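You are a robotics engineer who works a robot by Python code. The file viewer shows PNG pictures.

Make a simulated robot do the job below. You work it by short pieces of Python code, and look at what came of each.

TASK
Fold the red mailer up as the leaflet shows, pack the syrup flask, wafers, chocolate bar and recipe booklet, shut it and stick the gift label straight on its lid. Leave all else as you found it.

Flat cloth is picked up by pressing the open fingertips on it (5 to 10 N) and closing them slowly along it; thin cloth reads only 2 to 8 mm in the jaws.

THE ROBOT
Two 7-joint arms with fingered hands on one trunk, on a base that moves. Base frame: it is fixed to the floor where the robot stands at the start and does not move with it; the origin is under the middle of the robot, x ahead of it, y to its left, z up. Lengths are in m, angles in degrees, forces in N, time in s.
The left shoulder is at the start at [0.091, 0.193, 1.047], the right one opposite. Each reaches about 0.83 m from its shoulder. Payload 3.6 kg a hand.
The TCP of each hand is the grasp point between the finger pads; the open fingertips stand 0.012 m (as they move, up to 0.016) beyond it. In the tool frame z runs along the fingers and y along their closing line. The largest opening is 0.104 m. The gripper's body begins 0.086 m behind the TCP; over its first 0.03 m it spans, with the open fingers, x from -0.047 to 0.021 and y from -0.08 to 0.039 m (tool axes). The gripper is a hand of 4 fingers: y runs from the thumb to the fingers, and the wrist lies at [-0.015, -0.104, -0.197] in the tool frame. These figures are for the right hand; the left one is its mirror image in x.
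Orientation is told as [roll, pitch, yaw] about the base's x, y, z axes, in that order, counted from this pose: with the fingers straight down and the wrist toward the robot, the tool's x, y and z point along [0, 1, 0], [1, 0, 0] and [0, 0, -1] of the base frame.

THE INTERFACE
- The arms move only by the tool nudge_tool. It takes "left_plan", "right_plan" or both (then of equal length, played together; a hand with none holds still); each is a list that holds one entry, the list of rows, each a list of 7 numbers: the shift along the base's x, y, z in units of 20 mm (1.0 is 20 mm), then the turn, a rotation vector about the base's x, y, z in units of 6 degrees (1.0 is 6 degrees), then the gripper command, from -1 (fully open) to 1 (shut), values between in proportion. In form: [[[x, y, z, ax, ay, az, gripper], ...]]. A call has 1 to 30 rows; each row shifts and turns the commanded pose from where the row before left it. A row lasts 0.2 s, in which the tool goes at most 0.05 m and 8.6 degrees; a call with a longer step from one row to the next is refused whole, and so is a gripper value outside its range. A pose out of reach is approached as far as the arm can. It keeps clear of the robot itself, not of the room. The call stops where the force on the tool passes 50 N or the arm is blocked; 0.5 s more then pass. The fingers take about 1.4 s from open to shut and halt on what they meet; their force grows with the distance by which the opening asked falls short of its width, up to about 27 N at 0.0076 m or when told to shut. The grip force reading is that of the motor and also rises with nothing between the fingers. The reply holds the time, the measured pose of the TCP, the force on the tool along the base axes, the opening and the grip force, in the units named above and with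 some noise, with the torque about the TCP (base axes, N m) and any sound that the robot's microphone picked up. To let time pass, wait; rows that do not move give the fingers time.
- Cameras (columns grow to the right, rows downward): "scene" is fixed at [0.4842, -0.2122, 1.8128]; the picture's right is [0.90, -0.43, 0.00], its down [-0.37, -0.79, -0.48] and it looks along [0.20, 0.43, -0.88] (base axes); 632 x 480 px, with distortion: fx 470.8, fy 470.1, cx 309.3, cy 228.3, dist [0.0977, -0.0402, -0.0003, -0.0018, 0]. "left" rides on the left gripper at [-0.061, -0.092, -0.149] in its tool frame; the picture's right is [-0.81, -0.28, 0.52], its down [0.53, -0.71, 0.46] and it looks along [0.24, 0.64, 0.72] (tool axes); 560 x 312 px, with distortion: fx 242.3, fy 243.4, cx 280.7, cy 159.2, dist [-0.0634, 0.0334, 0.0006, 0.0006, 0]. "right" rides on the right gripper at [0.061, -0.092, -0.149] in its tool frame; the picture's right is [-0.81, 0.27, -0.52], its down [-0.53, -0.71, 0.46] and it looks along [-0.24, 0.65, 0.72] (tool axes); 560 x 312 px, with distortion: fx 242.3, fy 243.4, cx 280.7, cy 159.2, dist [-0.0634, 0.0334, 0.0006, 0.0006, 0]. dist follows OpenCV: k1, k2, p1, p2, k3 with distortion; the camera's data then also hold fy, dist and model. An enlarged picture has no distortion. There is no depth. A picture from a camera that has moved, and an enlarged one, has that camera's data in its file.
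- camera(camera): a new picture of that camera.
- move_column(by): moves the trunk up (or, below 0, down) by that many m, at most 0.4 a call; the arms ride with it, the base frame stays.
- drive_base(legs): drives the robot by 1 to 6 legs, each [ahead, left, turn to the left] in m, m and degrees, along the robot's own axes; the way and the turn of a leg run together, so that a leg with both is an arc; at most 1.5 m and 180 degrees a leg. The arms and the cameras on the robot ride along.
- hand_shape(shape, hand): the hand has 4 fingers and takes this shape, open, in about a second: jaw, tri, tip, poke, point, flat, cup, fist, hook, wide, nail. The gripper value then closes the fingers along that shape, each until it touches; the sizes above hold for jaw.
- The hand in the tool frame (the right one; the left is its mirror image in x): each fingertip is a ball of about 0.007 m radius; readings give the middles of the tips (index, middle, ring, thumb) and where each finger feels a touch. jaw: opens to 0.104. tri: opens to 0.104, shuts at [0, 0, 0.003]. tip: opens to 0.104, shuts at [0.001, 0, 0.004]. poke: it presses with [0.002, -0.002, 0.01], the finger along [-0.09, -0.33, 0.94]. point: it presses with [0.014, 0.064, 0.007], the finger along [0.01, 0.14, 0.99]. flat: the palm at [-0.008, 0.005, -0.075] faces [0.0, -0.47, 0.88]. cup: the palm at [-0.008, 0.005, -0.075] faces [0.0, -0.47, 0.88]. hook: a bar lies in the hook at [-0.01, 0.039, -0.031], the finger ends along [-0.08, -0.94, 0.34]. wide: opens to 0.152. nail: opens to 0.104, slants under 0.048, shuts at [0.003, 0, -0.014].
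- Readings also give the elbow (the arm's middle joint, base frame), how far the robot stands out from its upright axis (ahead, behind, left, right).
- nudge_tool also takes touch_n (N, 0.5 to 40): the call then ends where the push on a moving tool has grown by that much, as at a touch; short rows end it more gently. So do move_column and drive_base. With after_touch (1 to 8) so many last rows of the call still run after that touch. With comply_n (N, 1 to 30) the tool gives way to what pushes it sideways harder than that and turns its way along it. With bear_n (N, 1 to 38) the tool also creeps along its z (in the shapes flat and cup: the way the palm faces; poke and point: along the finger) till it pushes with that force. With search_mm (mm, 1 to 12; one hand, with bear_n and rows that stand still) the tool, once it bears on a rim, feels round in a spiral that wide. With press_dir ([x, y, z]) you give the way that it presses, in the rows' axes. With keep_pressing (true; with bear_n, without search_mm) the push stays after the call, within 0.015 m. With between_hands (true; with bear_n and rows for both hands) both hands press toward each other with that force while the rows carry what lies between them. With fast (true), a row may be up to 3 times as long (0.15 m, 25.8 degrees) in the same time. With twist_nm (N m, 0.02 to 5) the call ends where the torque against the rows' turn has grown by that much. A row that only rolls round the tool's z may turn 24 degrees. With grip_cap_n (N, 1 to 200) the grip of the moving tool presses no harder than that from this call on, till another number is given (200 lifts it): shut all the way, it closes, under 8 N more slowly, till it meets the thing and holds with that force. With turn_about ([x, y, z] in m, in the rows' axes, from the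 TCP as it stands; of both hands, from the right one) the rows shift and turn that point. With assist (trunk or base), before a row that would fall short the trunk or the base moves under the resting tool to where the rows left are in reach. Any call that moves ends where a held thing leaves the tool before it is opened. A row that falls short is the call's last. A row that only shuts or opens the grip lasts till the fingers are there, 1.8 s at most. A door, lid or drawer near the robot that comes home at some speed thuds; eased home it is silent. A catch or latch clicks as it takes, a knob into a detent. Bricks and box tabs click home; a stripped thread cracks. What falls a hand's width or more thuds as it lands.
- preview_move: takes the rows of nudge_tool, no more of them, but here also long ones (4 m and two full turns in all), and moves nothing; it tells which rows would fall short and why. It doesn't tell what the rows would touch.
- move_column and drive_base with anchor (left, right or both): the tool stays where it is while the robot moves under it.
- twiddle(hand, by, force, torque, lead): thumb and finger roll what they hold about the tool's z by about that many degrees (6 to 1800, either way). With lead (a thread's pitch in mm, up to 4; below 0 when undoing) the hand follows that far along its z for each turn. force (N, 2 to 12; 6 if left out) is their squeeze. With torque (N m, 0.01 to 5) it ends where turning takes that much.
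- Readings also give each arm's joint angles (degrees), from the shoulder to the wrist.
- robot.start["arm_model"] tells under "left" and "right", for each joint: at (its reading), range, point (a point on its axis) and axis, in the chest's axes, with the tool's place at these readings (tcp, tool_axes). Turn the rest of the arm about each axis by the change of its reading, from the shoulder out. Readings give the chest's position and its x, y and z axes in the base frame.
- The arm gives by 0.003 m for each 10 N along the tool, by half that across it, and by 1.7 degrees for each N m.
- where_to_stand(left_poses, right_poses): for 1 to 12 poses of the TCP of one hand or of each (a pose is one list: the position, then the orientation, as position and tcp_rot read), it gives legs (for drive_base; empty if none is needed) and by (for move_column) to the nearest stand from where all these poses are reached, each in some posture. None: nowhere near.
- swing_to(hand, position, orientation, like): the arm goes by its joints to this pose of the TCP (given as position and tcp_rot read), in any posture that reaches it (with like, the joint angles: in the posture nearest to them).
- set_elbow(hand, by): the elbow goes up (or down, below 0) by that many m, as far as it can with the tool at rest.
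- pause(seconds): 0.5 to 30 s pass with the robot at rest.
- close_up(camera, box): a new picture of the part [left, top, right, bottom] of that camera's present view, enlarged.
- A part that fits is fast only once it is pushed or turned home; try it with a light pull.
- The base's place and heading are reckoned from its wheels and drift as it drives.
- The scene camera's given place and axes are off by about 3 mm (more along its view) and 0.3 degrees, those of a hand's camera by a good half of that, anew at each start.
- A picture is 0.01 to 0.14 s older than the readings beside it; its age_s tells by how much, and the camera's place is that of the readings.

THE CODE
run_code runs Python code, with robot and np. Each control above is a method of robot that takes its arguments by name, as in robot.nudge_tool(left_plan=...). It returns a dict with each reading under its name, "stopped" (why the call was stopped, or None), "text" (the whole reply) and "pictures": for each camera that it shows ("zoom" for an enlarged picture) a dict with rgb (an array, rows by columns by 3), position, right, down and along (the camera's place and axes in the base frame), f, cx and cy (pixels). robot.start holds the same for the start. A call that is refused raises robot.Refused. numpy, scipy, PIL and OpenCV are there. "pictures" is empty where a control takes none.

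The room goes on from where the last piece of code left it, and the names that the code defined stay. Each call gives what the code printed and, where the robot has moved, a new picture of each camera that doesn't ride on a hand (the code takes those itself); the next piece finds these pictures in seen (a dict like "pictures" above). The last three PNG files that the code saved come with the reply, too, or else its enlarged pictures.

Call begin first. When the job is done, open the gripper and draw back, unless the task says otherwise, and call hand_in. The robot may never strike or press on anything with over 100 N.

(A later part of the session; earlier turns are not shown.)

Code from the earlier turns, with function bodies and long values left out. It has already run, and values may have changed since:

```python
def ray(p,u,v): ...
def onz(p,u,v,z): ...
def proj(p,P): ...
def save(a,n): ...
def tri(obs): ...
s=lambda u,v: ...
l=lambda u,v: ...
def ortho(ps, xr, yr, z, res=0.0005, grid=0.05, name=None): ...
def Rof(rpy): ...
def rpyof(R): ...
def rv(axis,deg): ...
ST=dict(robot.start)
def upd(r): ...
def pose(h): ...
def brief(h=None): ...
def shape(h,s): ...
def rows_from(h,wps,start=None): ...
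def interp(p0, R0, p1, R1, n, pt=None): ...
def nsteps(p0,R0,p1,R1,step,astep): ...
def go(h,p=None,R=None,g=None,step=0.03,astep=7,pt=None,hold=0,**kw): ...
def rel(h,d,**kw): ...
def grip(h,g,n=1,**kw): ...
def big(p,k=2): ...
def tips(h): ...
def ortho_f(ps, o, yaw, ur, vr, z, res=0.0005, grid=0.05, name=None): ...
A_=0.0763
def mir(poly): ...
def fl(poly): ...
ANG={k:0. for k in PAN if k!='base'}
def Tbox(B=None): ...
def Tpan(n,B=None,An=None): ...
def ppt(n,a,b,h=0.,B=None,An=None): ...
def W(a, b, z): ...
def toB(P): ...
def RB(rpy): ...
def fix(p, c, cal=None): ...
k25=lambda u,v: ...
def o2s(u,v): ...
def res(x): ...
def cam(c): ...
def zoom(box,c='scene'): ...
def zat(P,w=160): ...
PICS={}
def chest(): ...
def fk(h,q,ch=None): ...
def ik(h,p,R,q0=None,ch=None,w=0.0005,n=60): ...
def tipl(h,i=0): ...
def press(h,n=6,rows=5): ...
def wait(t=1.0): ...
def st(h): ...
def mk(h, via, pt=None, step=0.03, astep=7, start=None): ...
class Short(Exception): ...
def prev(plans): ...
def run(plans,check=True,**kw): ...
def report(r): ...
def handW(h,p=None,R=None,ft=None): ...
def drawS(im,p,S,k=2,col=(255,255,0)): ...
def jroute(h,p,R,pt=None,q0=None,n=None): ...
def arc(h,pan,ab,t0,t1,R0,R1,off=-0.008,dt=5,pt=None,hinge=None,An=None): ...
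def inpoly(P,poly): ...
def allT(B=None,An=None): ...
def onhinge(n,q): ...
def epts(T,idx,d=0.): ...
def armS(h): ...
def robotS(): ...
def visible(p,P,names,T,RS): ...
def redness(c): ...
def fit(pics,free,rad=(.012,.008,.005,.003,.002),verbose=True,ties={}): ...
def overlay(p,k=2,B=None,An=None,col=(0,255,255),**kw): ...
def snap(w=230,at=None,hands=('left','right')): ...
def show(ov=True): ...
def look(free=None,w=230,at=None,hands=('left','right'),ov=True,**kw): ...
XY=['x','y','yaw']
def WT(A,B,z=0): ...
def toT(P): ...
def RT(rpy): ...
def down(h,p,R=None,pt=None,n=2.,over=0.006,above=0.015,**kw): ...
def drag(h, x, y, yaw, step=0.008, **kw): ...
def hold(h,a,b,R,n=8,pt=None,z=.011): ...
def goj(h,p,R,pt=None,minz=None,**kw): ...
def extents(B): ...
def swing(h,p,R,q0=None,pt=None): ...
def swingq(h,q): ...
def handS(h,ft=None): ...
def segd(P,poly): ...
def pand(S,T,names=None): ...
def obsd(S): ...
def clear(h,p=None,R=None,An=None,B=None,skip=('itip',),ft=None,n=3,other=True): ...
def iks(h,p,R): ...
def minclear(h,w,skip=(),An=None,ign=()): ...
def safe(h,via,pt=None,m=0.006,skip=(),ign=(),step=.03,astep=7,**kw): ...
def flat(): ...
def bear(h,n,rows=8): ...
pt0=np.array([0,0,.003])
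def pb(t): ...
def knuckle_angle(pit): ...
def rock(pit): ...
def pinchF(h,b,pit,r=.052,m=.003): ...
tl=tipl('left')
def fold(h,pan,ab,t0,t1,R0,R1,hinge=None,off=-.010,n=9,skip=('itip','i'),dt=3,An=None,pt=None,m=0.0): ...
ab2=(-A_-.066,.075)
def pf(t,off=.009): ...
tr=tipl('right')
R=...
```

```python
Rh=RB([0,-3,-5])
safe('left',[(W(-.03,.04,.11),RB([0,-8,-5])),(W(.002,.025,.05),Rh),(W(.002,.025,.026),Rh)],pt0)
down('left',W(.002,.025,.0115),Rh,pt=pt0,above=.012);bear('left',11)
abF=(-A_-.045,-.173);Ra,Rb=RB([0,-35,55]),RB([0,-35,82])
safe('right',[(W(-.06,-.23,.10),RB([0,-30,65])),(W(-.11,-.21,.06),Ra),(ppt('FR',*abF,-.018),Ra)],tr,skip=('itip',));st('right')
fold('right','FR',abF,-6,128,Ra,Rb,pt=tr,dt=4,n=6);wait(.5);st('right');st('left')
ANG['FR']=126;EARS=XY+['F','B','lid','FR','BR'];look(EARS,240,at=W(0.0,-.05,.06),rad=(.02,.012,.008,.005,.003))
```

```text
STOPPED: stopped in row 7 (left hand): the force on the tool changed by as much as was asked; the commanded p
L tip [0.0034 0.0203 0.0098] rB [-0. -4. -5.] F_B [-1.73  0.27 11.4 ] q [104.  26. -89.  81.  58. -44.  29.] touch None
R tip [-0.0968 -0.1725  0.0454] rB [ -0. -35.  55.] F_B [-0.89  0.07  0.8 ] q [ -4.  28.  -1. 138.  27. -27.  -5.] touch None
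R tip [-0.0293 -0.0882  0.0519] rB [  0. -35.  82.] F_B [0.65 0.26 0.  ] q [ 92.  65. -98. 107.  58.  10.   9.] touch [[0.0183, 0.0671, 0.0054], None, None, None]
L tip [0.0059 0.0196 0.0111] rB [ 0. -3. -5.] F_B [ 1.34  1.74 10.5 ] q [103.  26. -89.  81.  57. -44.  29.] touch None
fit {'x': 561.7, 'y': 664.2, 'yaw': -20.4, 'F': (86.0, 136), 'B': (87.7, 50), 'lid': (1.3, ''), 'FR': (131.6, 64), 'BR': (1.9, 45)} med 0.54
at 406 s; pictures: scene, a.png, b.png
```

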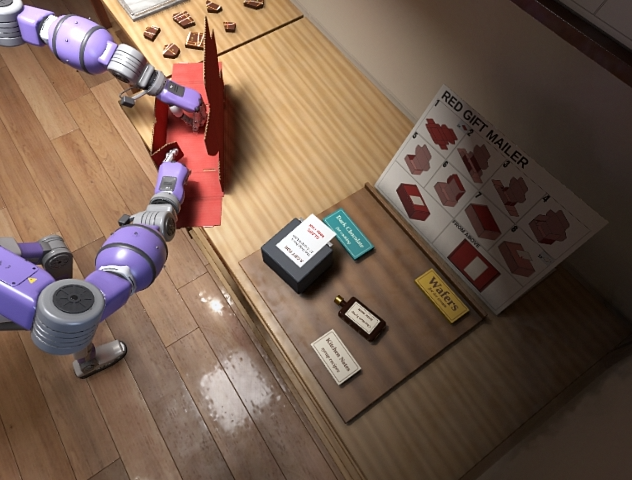

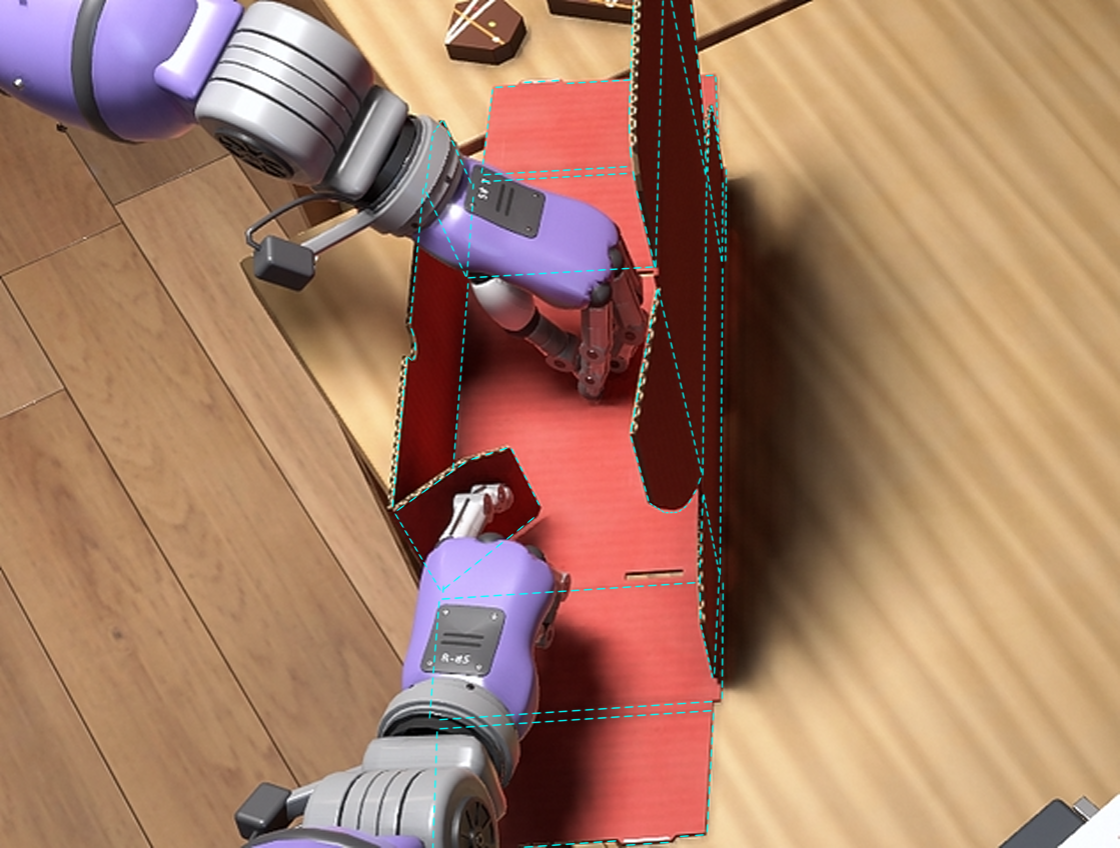

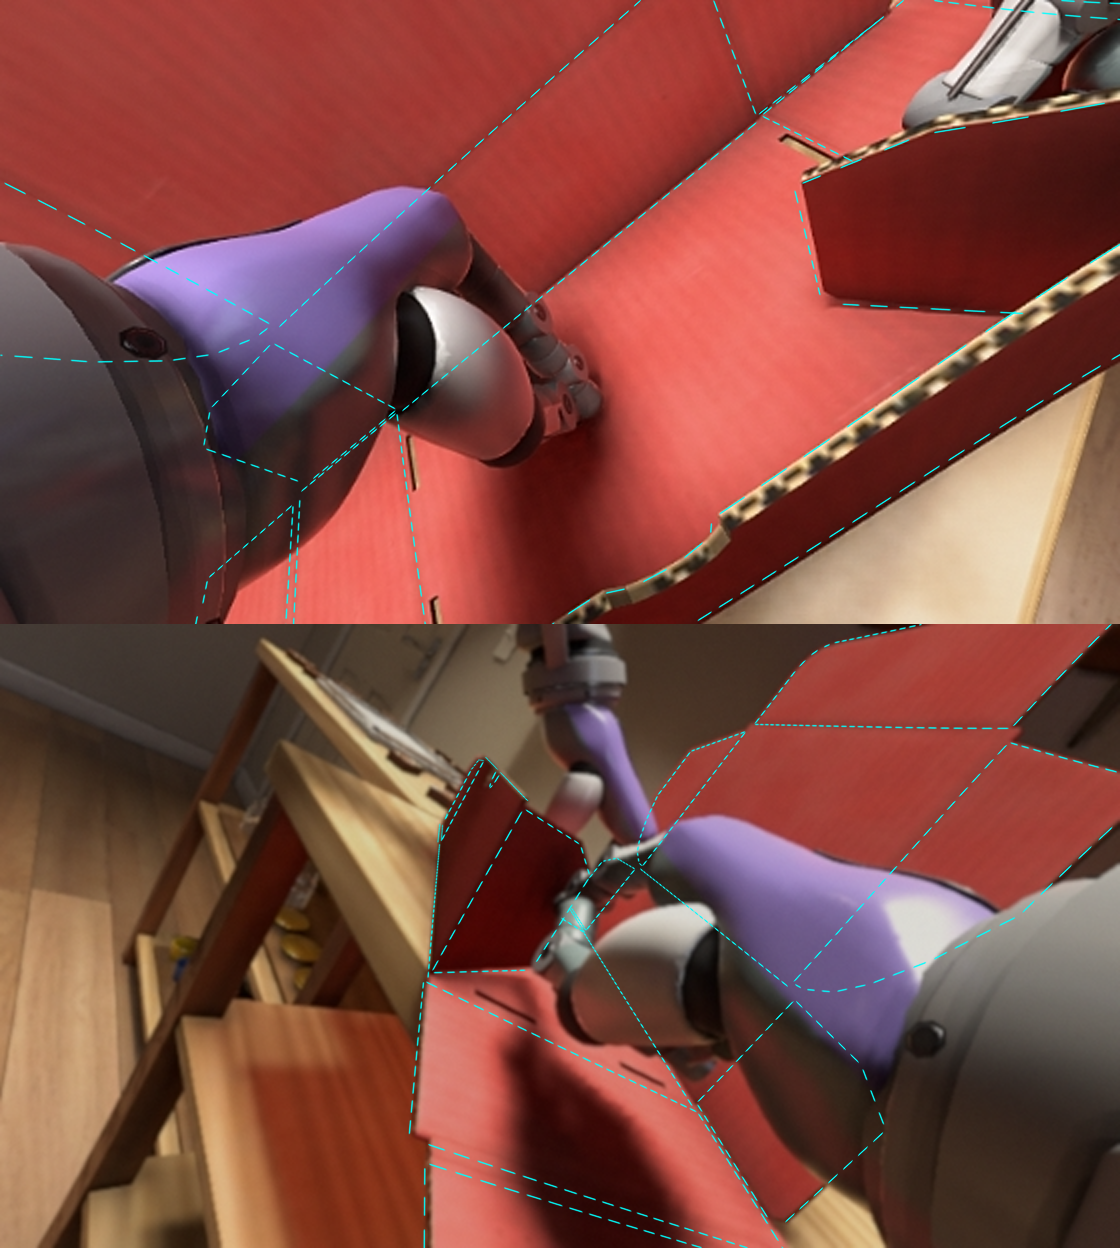

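```python
R=pose('right')[1]
go('right',ppt('FR',*abF,-.014,An=dict(ANG,FR=100)),pt=tr,step=.006)
go('right',W(-.02,-.17,.055),pt=tr,step=.01);wait(.5)
ANG['FR']=96;snap(240,at=W(0.0,-.05,.06));fit(list(PICS.values()),EARS,rad=(.02,.012,.008,.005,.003))
abB=(A_+.042,-.175);Ra,Rb=RB([0,-42,108]),RB([0,-38,68])
safe('right',[(W(0,-.215,.06),RB([0,-40,90])),(W(.095,-.215,.055),Ra),(ppt('BR',*abB,-.016),Ra)],tr,skip=('itip',),m=.004);st('right')
look(EARS,240,at=W(0.0,-.05,.06))
```

```text
fit {'x': 561.6, 'y': 664.8, 'yaw': -20.3, 'F': (84.0, 128), 'B': (87.7, 50), 'lid': (1.1, ''), 'FR': (99.7, 85), 'BR': (2.2, 33)} med 0.51
Traceback (most recent call last):
  File "code60", line 6, in <module>
    safe('right',[(W(0,-.215,.06),RB([0,-40,90])),(W(.095,-.215,.055),Ra),(ppt('BR',*abB,-.016),Ra)],tr,skip=('itip',),m=.004);st('right')
    ~~~~^^^^^^^^^^^^^^^^^^^^^^^^^^^^^^^^^^^^^^^^^^^^^^^^^^^^^^^^^^^^^^^^^^^^^^^^^^^^^^^^^^^^^^^^^^^^^^^^^^^^^^^^^^^^^^^^^^^^^^
  File "code38", line 12, in safe
    if c[0]<m: raise Short(f'clearance {c}')
               ^^^^^^^^^^^^^^^^^^^^^^^^^^^^^
Short: clearance (-0.0634, 'disp', 'wrist', 26, 27)
at 415 s; pictures: scene, 555_zoom.png
```

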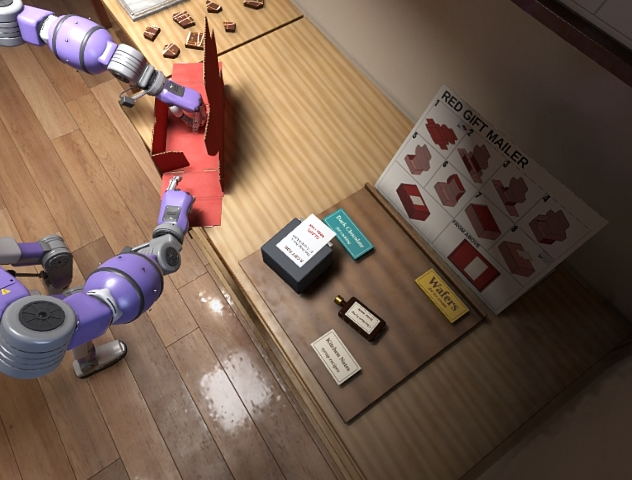

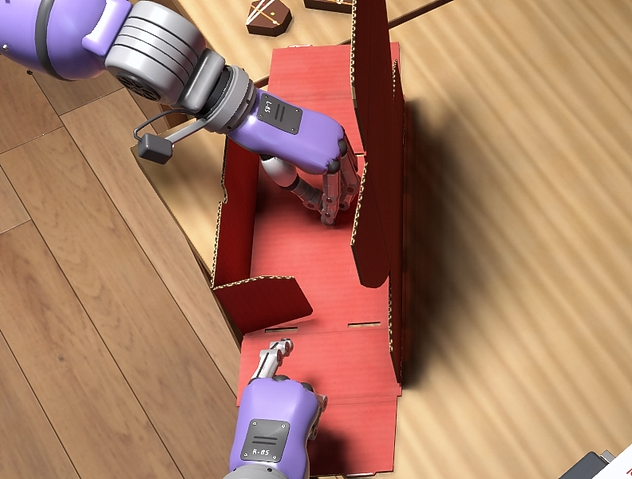

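```python
for yb in(80,90,100):
  for pit in(-15,-25,-35):
    R=RB([0,pit,yb]);o=[]
    for t in(-6,20,45):
        An=dict(ANG,BR=t);p=ppt('BR',A_+.045,-.177,-.010,An=An)-R@tr;o.append(clear('right',p,R,dict(ANG,BR=max(t,2)),skip=('itip',),n=2))
    print(yb,pit,' | '.join(o),iks('right',ppt('BR',A_+.045,-.177,-.016)-R@tr,R))
```

```text
80 -15 BR/i:11 WR/i:45 | BR/i:7 WR/i:38 | BR/i:10 WR/i:38 ([114, 65, -109, 84, -34, 29, 108], 0)
80 -25 BR/i:10 disp/flange:36 | BR/i:7 IR/m:38 | BR/i:12 IR/m:38 ([105, 65, -104, 81, -9, 30, 81], 0)
80 -35 BR/i:10 IR/th:24 | BR/i:8 IR/th:25 | BR/i:14 IR/th:26 ([96, 64, -99, 75, 12, 36, 59], 0)
90 -15 BR/i:13 disp/flange:39 | BR/i:8 WR/i:38 | BR/i:11 WR/i:36 ([110, 60, -103, 71, -30, 44, 96], 0)
90 -25 disp/flange:10 BR/i:13 | BR/i:9 disp/flange:34 | BR/i:14 IR/m:38 ([103, 59, -101, 67, -12, 46, 79], 0)
90 -35 disp/flange:-3 BR/i:13 | BR/i:10 IR/th:25 | BR/i:16 IR/th:26 ([97, 57, -99, 60, 3, 53, 64], 0)
100 -15 BR/i:14 disp/flange:33 | BR/i:9 WR/i:38 | BR/i:12 WR/i:34 ([109, 52, -101, 56, -27, 59, 87], 0)
100 -25 disp/flange:-1 BR/i:15 | BR/i:11 disp/flange:11 | BR/i:15 disp/wrist:32 ([103, 50, -99, 48, -14, 64, 75], 0)
100 -35 disp/flange:-30 BR/i:16 | disp/flange:-8 BR/i:13 | disp/wrist:12 BR/i:17 ([97, 45, -98, 36, -2, 74, 66], 0)
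at 415 s; pictures: none, as the robot has not moved
```

```python
abB=(A_+.045,-.176);Ra,Rb=RB([0,-22,82]),RB([0,-36,66])
safe('right',[(W(0,-.215,.06),RB([0,-30,80])),(W(.095,-.215,.055),Ra),(ppt('BR',*abB,-.016),Ra)],tr,skip=('itip',),m=.004);st('right');print(toT(ST['right_elbow']))
fold('right','BR',abB,-6,124,Ra,Rb,pt=tr,dt=4,n=6);wait(.5);st('right');st('left')
ANG['BR']=126;snap(240,at=W(0.0,-.05,.06));fit(list(PICS.values()),EARS,rad=(.02,.012,.008,.005,.003))
go('right',ppt('BR',*abB,-.014,An=dict(ANG,BR=100)),pt=tr,step=.006)
go('right',W(.01,-.18,.06),pt=tr,step=.01);wait(.5)
ANG['BR']=96;look(EARS,240,at=W(0.0,-.05,.06),rad=(.02,.012,.008,.005,.003))
```

```text
R tip [ 0.0945 -0.177   0.0469] rB [  0. -22.  82.] F_B [-1.03 -0.38  0.6 ] q [ 119.   62. -122.   79.   -1.   32.   77.] touch None
[-0.2446 -0.3881  0.3213]
R tip [ 0.021  -0.0891  0.0507] rB [ -0. -36.  66.] F_B [-1.04 -1.24  0.4 ] q [ 58.  59. -55. 106.  12.  -7.  46.] touch [[0.0098, 0.0701, 0.0048], None, None, None]
L tip [-0.0004  0.0194  0.0093] rB [ 0. -3. -7.] F_B [-0.49 -0.4   9.4 ] q [103.  26. -89.  81.  57. -44.  29.] touch None
fit {'x': 559.3, 'y': 666.2, 'yaw': -21.5, 'F': (82.6, 133), 'B': (87.1, 51), 'lid': (0.9, ''), 'FR': (100.2, 78), 'BR': (125.6, 59)} med 0.53
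fit {'x': 560.1, 'y': 665.8, 'yaw': -21.6, 'F': (83.5, 136), 'B': (86.7, 60), 'lid': (0.6, ''), 'FR': (99.7, 86), 'BR': (93.1, 75)} med 0.49
at 438 s; pictures: scene, a.png, b.png
```

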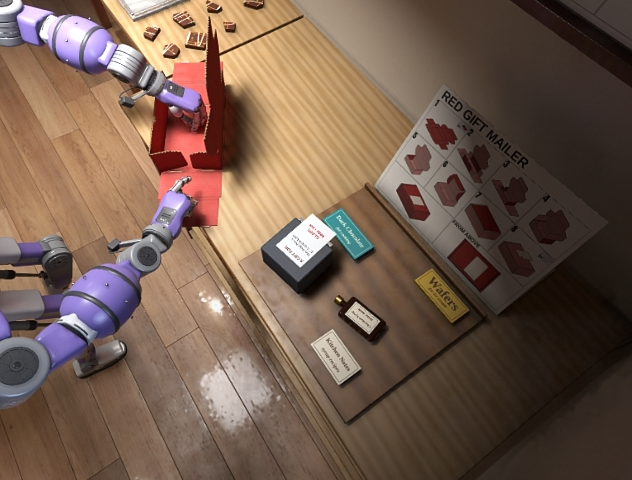

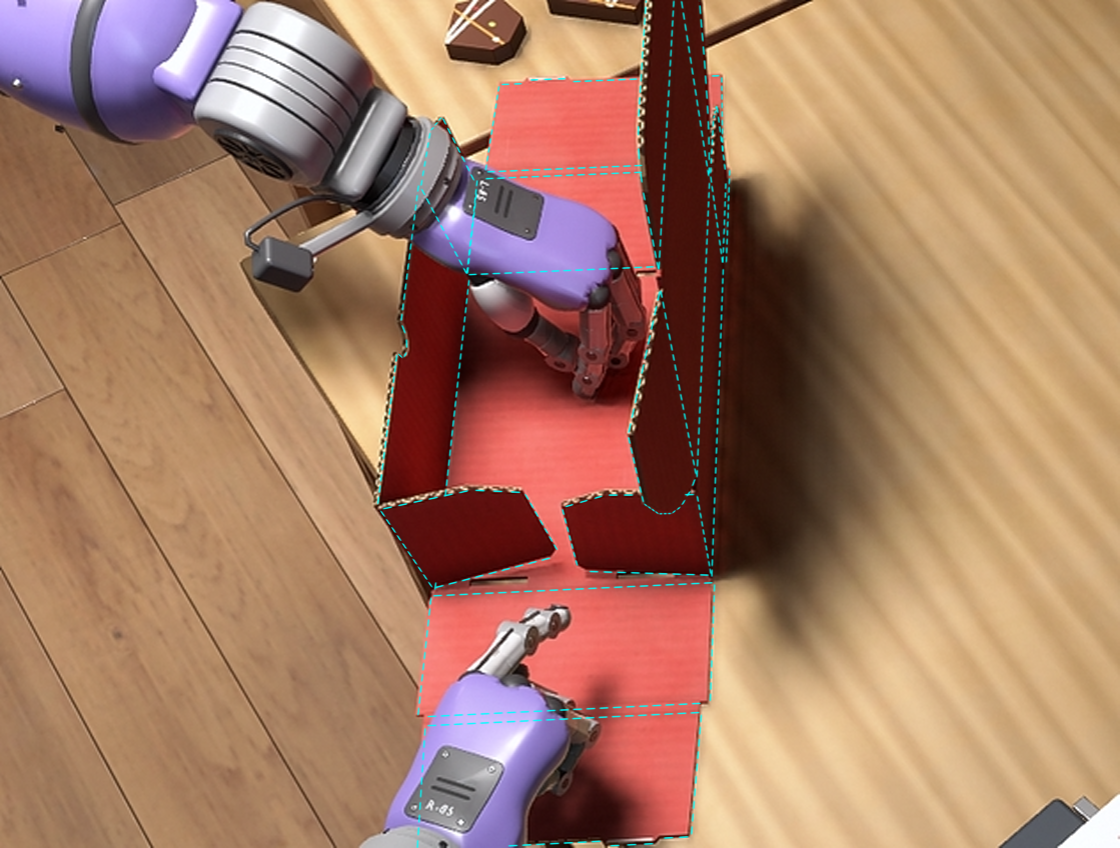

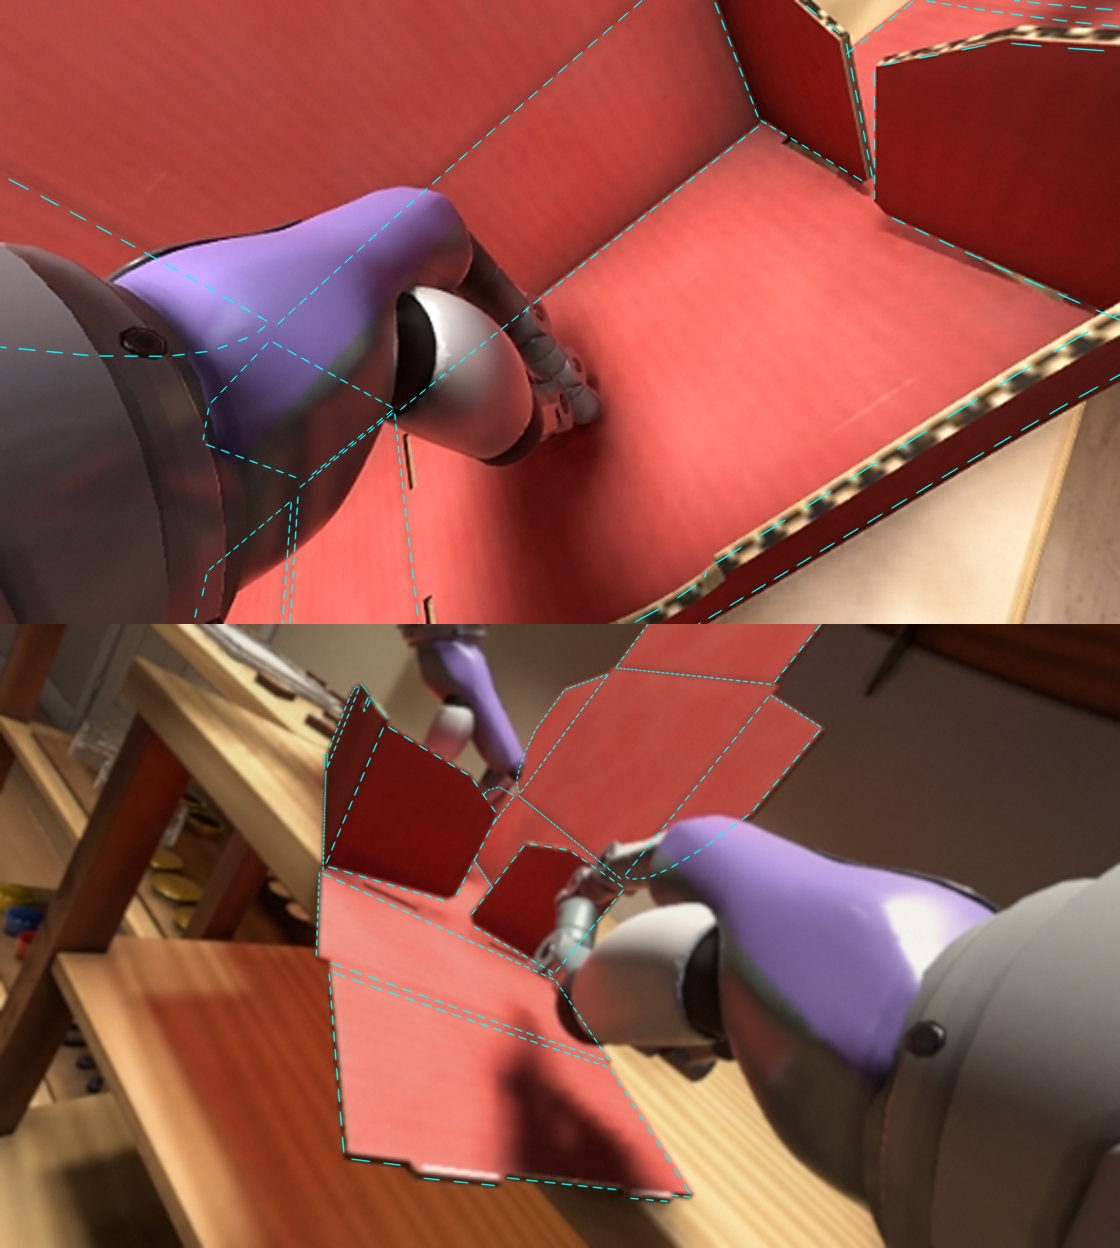

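```python
ALLR=EARS+['WR']
fit(list(PICS.values()),ALLR)
R=RB([0,-35,62]);abW=(.245,-.165)
def pw(t): return ppt('WR',*abW,.009,An=dict(ANG,WR=t))
safe('right',[(W(.01,-.19,.12),R),(pw(25),R)],tr,skip=('itip',),m=.004)
go('right',pw(-6),pt=tr,step=.003,touch_n=4);wait(.5);go('right',pw(25),pt=tr,step=.008)
ANG['WR']=0;snap(240,at=W(0.0,-.05,.08));fit(list(PICS.values()),ALLR)
# front wall
R=RB([0,-25,45]);abf=(-A_-.06,-.10)
def pf(t): return ppt('F',*abf,-.010,An=dict(ANG,F=t))
safe('right',[(W(-.03,-.19,.13),RB([0,-25,60])),(W(-.105,-.15,.10),R),(pf(72),R)],tr,skip=('itip',),m=.004)
go('right',pf(89),pt=tr,step=.003,touch_n=4);wait(.5);go('right',pf(72),pt=tr,step=.008)
ANG['F']=88;look(ALLR,240,at=W(0.0,-.05,.08))
```

```text
fit {'x': 560.1, 'y': 665.8, 'yaw': -21.6, 'F': (83.7, 136), 'B': (86.7, 59), 'lid': (0.8, ''), 'FR': (99.7, 87), 'BR': (93.0, 75), 'WR': (12.3, 44)} med 0.4
fit {'x': 560.1, 'y': 665.6, 'yaw': -21.6, 'F': (84.2, 104), 'B': (81.2, 64), 'lid': (1.7, ''), 'FR': (99.6, 63), 'BR': (94.5, 80), 'WR': (10.9, 30)} med 0.36
Traceback (most recent call last):
  File "code63", line 11, in <module>
    safe('right',[(W(-.03,-.19,.13),RB([0,-25,60])),(W(-.105,-.15,.10),R),(pf(72),R)],tr,skip=('itip',),m=.004)
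    ~~~~^^^^^^^^^^^^^^^^^^^^^^^^^^^^^^^^^^^^^^^^^^^^^^^^^^^^^^^^^^^^^^^^^^^^^^^^^^^^^^^^^^^^^^^^^^^^^^^^^^^^^^^
  File "code38", line 13, in safe
    return run({h:mk(h,via,pt,step,astep)},**kw)
  File "code17", line 11, in run
    if bad: raise Short('preview: '+' | '.join(bad))
            ^^^^^^^^^^^^^^^^^^^^^^^^^^^^^^^^^^^^^^^^
Short: preview: right hand would fall short: row 6, 7, 8 (row 6: joint 4 at its end (1 is at the shoulder); short by 0.027 m and 4.0 degrees; another posture of the arm reaches the last pose; with assist the robot looks for a place from which the rows are in reach)
at 451 s; pictures: scene, 584_zoom.png
```

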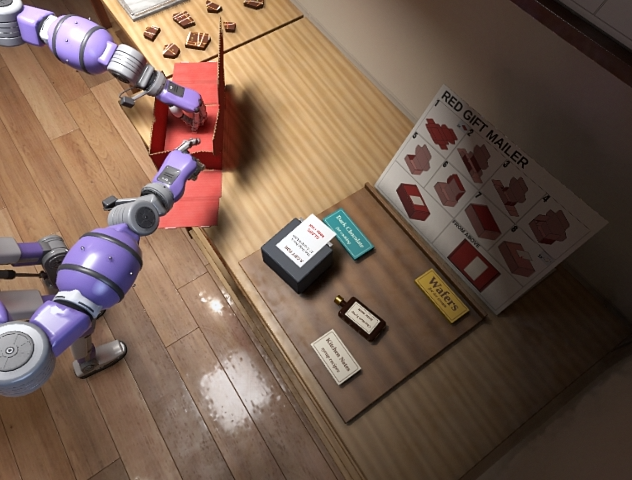

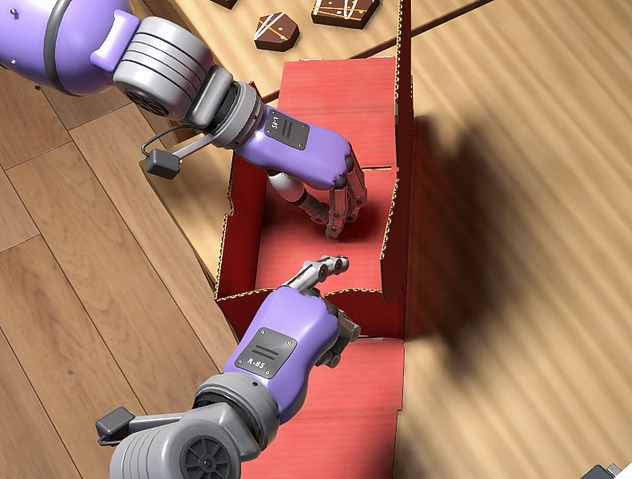

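```python
R=RB([0,-22,75]);abf=(-A_-.058,-.102)
safe('right',[(W(-.03,-.17,.11),RB([0,-22,72])),(W(-.105,-.14,.10),R),(pf(72),R)],tr,skip=('itip',),m=.004)
go('right',pf(88),pt=tr,step=.003,touch_n=4);wait(.5);go('right',pf(72),pt=tr,step=.008)
ANG['F']=88;snap(240,at=W(0.0,-.05,.08));fit(list(PICS.values()),ALLR)
# ear FR outward
R=RB([0,0,80]);abe=(-A_-.058,-.168)
def pe(t): return ppt('FR',*abe,.0085,An=dict(ANG,FR=t))
safe('right',[(pf(72)+[0,0,.05],None),(pe(110)+[0,0,.04],R),(pe(110),R)],tr,skip=('itip','i'),m=.001,step=.015)
go('right',pe(93),pt=tr,step=.003,touch_n=4);wait(.5);go('right',pe(106),pt=tr,step=.006);rel('right',[0,0,.05])
ANG['FR']=93;look(ALLR,240,at=W(0.0,-.05,.08))
```

```text
fit {'x': 559.6, 'y': 665.5, 'yaw': -21.7, 'F': (89.7, 116), 'B': (81.3, 50), 'lid': (0.7, ''), 'FR': (100.7, 52), 'BR': (94.8, 57), 'WR': (11.1, 28)} med 0.42
fit {'x': 559.8, 'y': 665.4, 'yaw': -21.6, 'F': (88.7, 103), 'B': (81.5, 53), 'lid': (0.5, ''), 'FR': (89.6, 63), 'BR': (94.5, 60), 'WR': (11.1, 27)} med 0.46
at 475 s; pictures: scene, a.png, b.png
```

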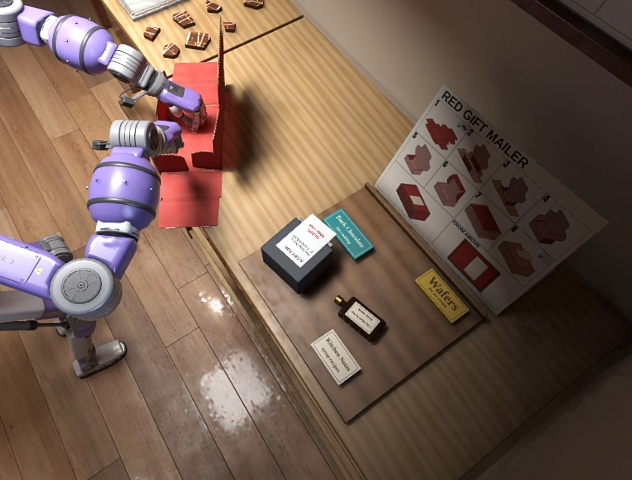

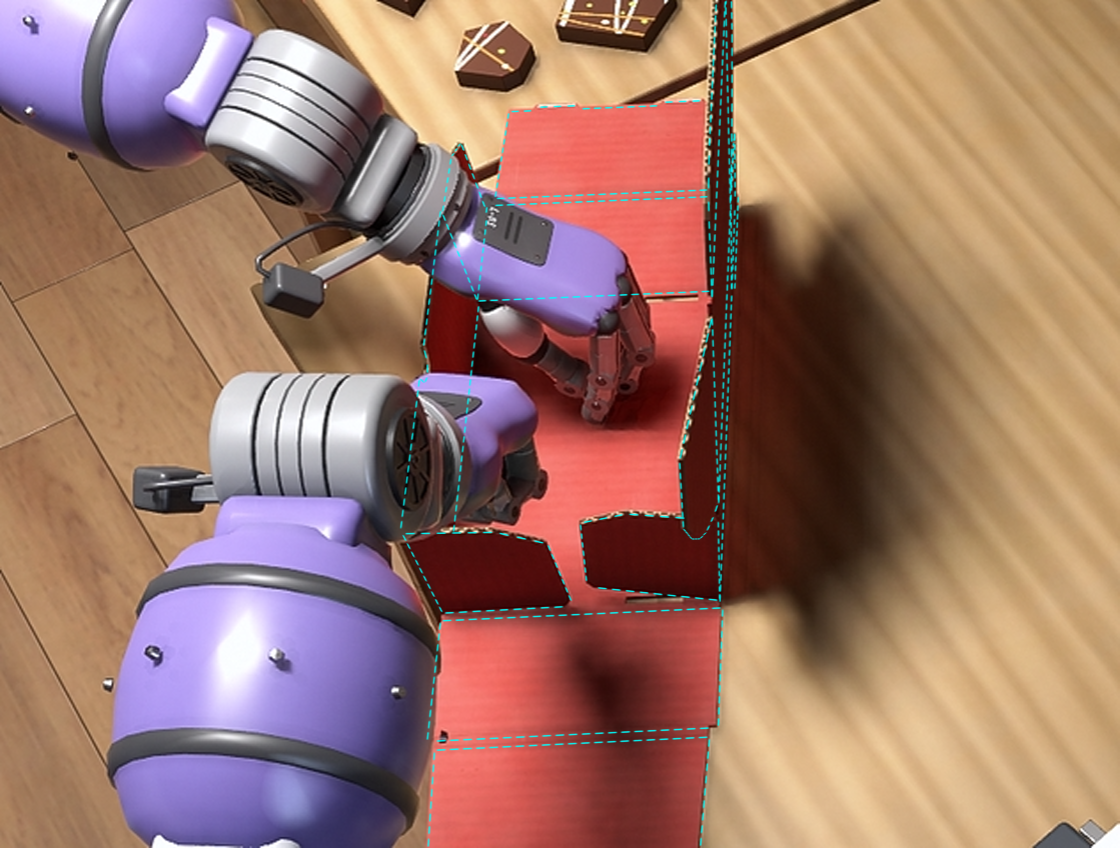

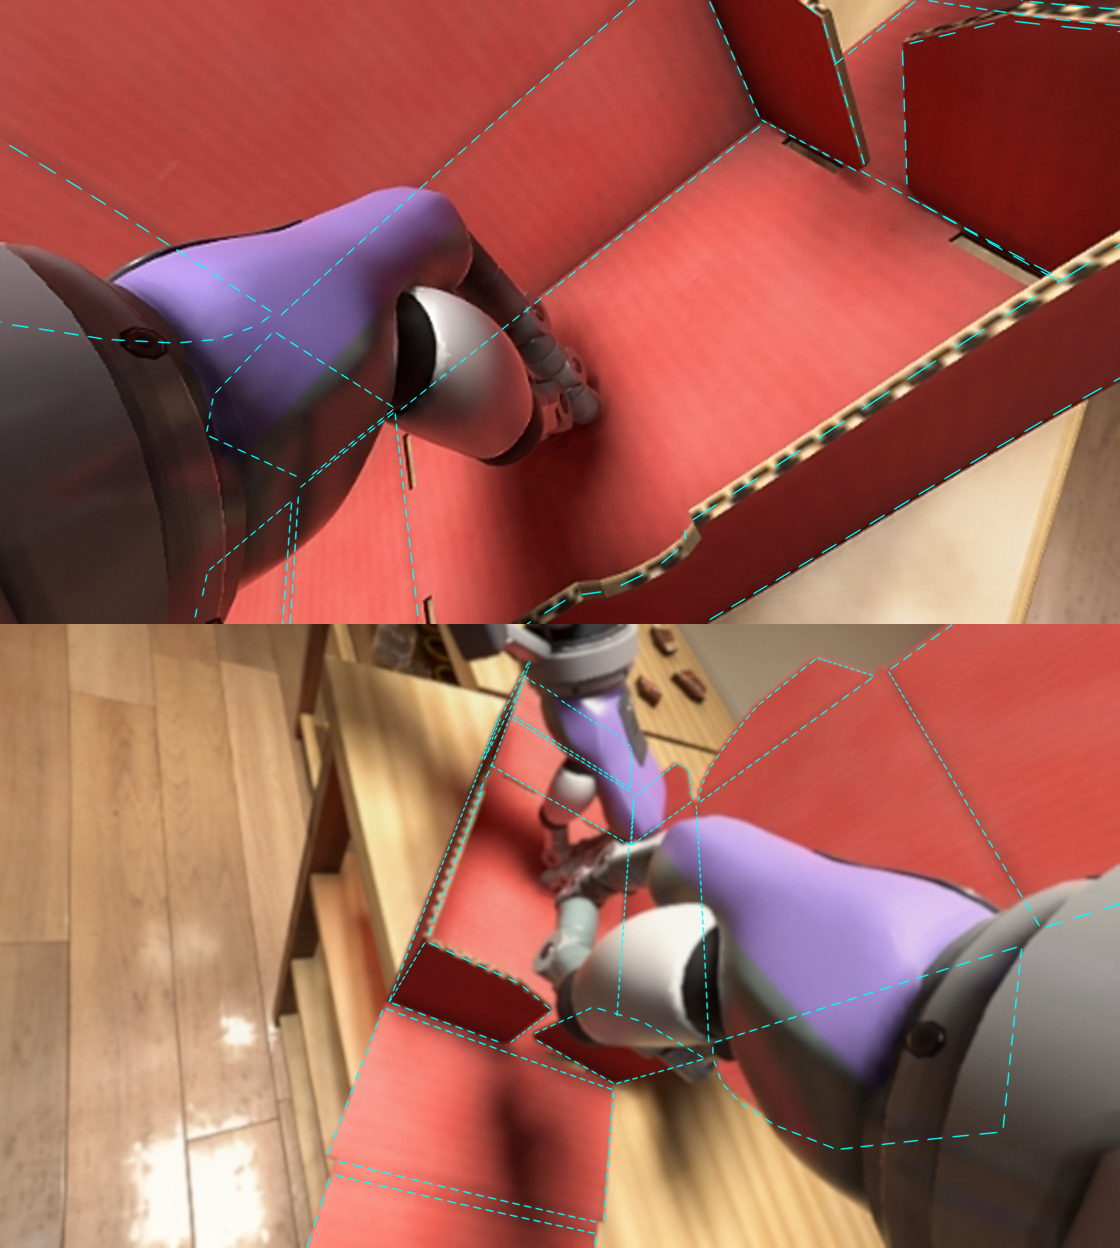

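```python
rel('left',[0,0,.010],step=.004);down('left',W(.002,.045,.0115),RB([0,-3,-5]),pt=pt0,above=.01);bear('left',11)
Ra,Rb=RB([0,-50,82]),RB([0,-32,82]);abS=(-.03,-.266)
safe('right',[(W(-.03,-.22,.10),RB([0,-25,82])),(W(-.03,-.31,.03),Ra),(W(-.03,-.305,-.02),Ra),(W(-.03,-.27,-.02),Ra)],tr,skip=('itip','i'),m=.004,step=.02);st('right')
SIDE=XY+['F','B','lid','FR','BR','SR','TR']
fold('right','IR',abS,-5,50,Ra,RB([0,-42,82]),hinge='SR',pt=tr,dt=3,n=6);wait(.5);st('right');st('left')
ANG['SR']=50;look(SIDE,240,at=W(0.0,-.08,.06),rad=(.02,.012,.008,.005,.003))
```

```text
STOPPED: stopped in row 6 (left hand): the force on the tool changed by as much as was asked; the commanded p
L tip [0.0006 0.0388 0.0116] rB [ 0. -3. -5.] F_B [-1.78  0.15 11.  ] q [103.  27. -88.  80.  59. -44.  26.] touch None
R tip [-0.0302 -0.269  -0.0181] rB [  0. -50.  82.] F_B [-0.61  0.19  0.2 ] q [  18.   30.   15.   80.  125.  -69. -103.] touch None
R tip [-0.0313 -0.2213  0.1097] rB [ -0. -42.  82.] F_B [ 0.11 -0.28 -1.6 ] q [ 13.  45.  14. 111. 115. -49. -70.] touch [[0.0142, 0.0692, 0.0051], None, None, None]
L tip [0.0007 0.0387 0.0116] rB [ 0. -3. -5.] F_B [-1.1  -0.22  9.9 ] q [103.  27. -88.  80.  59. -44.  26.] touch None
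fit {'x': 560.7, 'y': 666.6, 'yaw': -21.6, 'F': (89.2, 140), 'B': (81.4, 53), 'lid': (1.3, ''), 'FR': (88.3, 55), 'BR': (93.8, 53), 'SR': (42.1, 75), 'TR': (14.9, '')} med 0.49
at 496 s; pictures: scene, a.png, b.png
```

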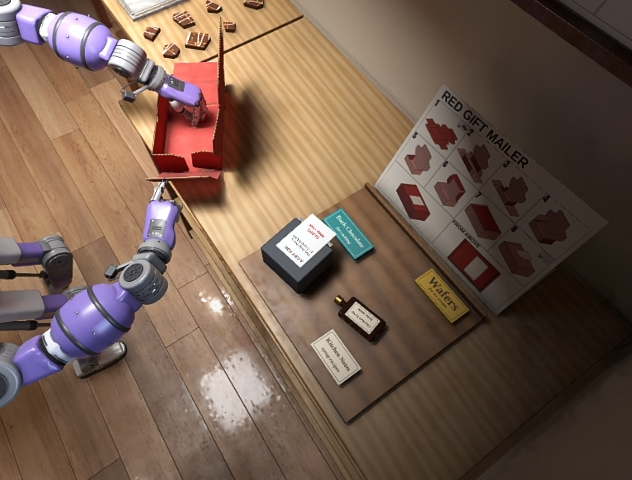

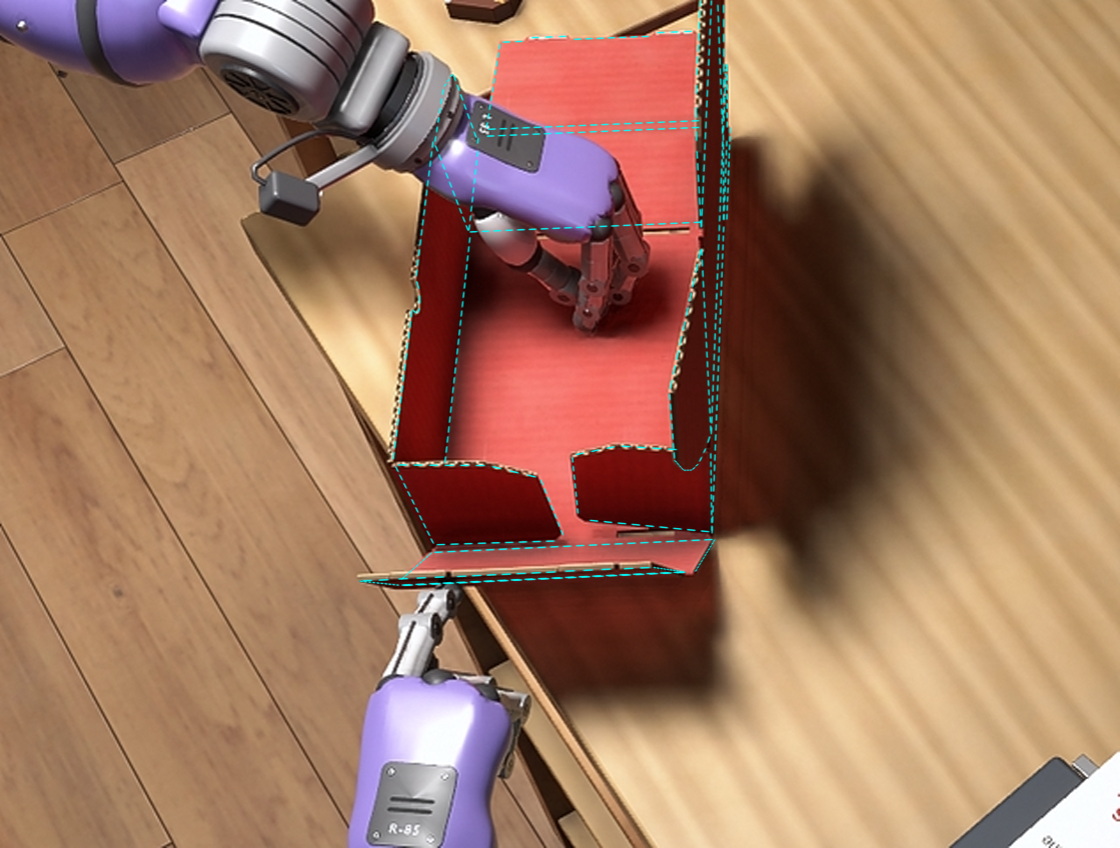

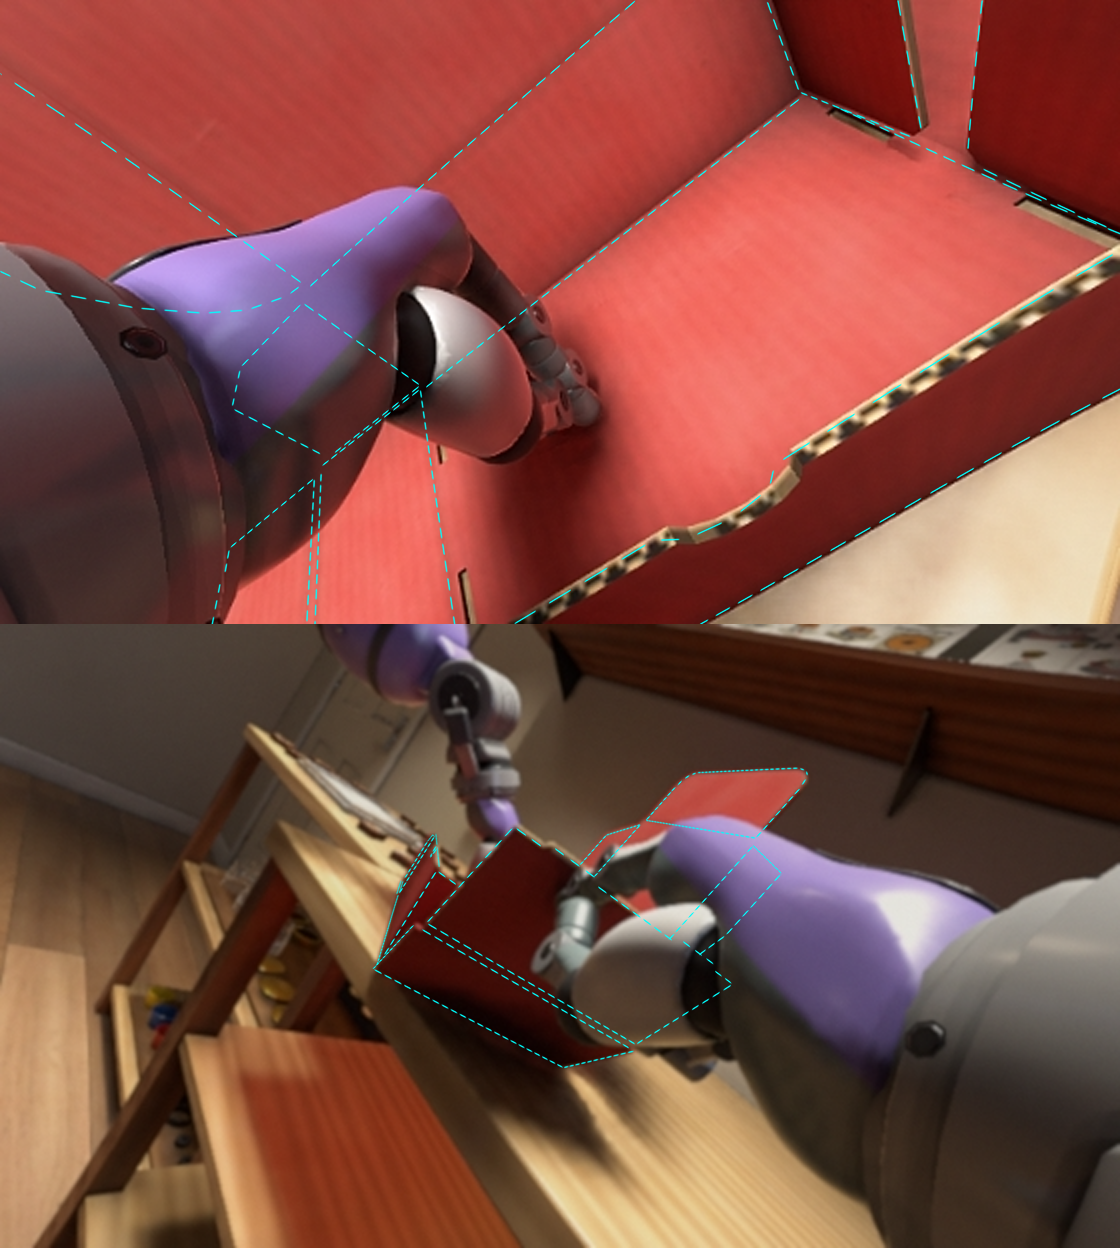

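```python
ANG.update(TR=7.5,IR=7.5);TIE={'IR':lambda A:A['TR']}
fold('right','IR',abS,ANG['SR'],91,pose('right')[1],RB([0,-28,82]),hinge='SR',pt=tr,dt=3,n=6);wait(.5);st('right');st('left')
ANG['SR']=88;look(SIDE,240,at=W(0.0,-.08,.06),rad=(.02,.012,.008,.005,.003),ties=TIE)
```

```text
R tip [-0.0291 -0.1049  0.1496] rB [ -0. -28.  82.] F_B [ 0.24 -0.33  0.3 ] q [ 49.  55. -18. 119.  82. -46. -21.] touch [[0.019, 0.068, 0.0041], None, None, None]
L tip [0.0003 0.0372 0.0116] rB [ 0. -3. -5.] F_B [ 0.09  0.04 11.5 ] q [103.  27. -88.  80.  59. -44.  26.] touch None
fit {'x': 560.0, 'y': 666.1, 'yaw': -21.7, 'F': (89.6, 111), 'B': (80.5, 53), 'lid': (2.4, ''), 'FR': (91.4, 18), 'BR': (94.2, 38), 'SR': (88.6, 78), 'TR': (12.6, '')} med 0.4
at 502 s; pictures: scene, a.png, b.png
```

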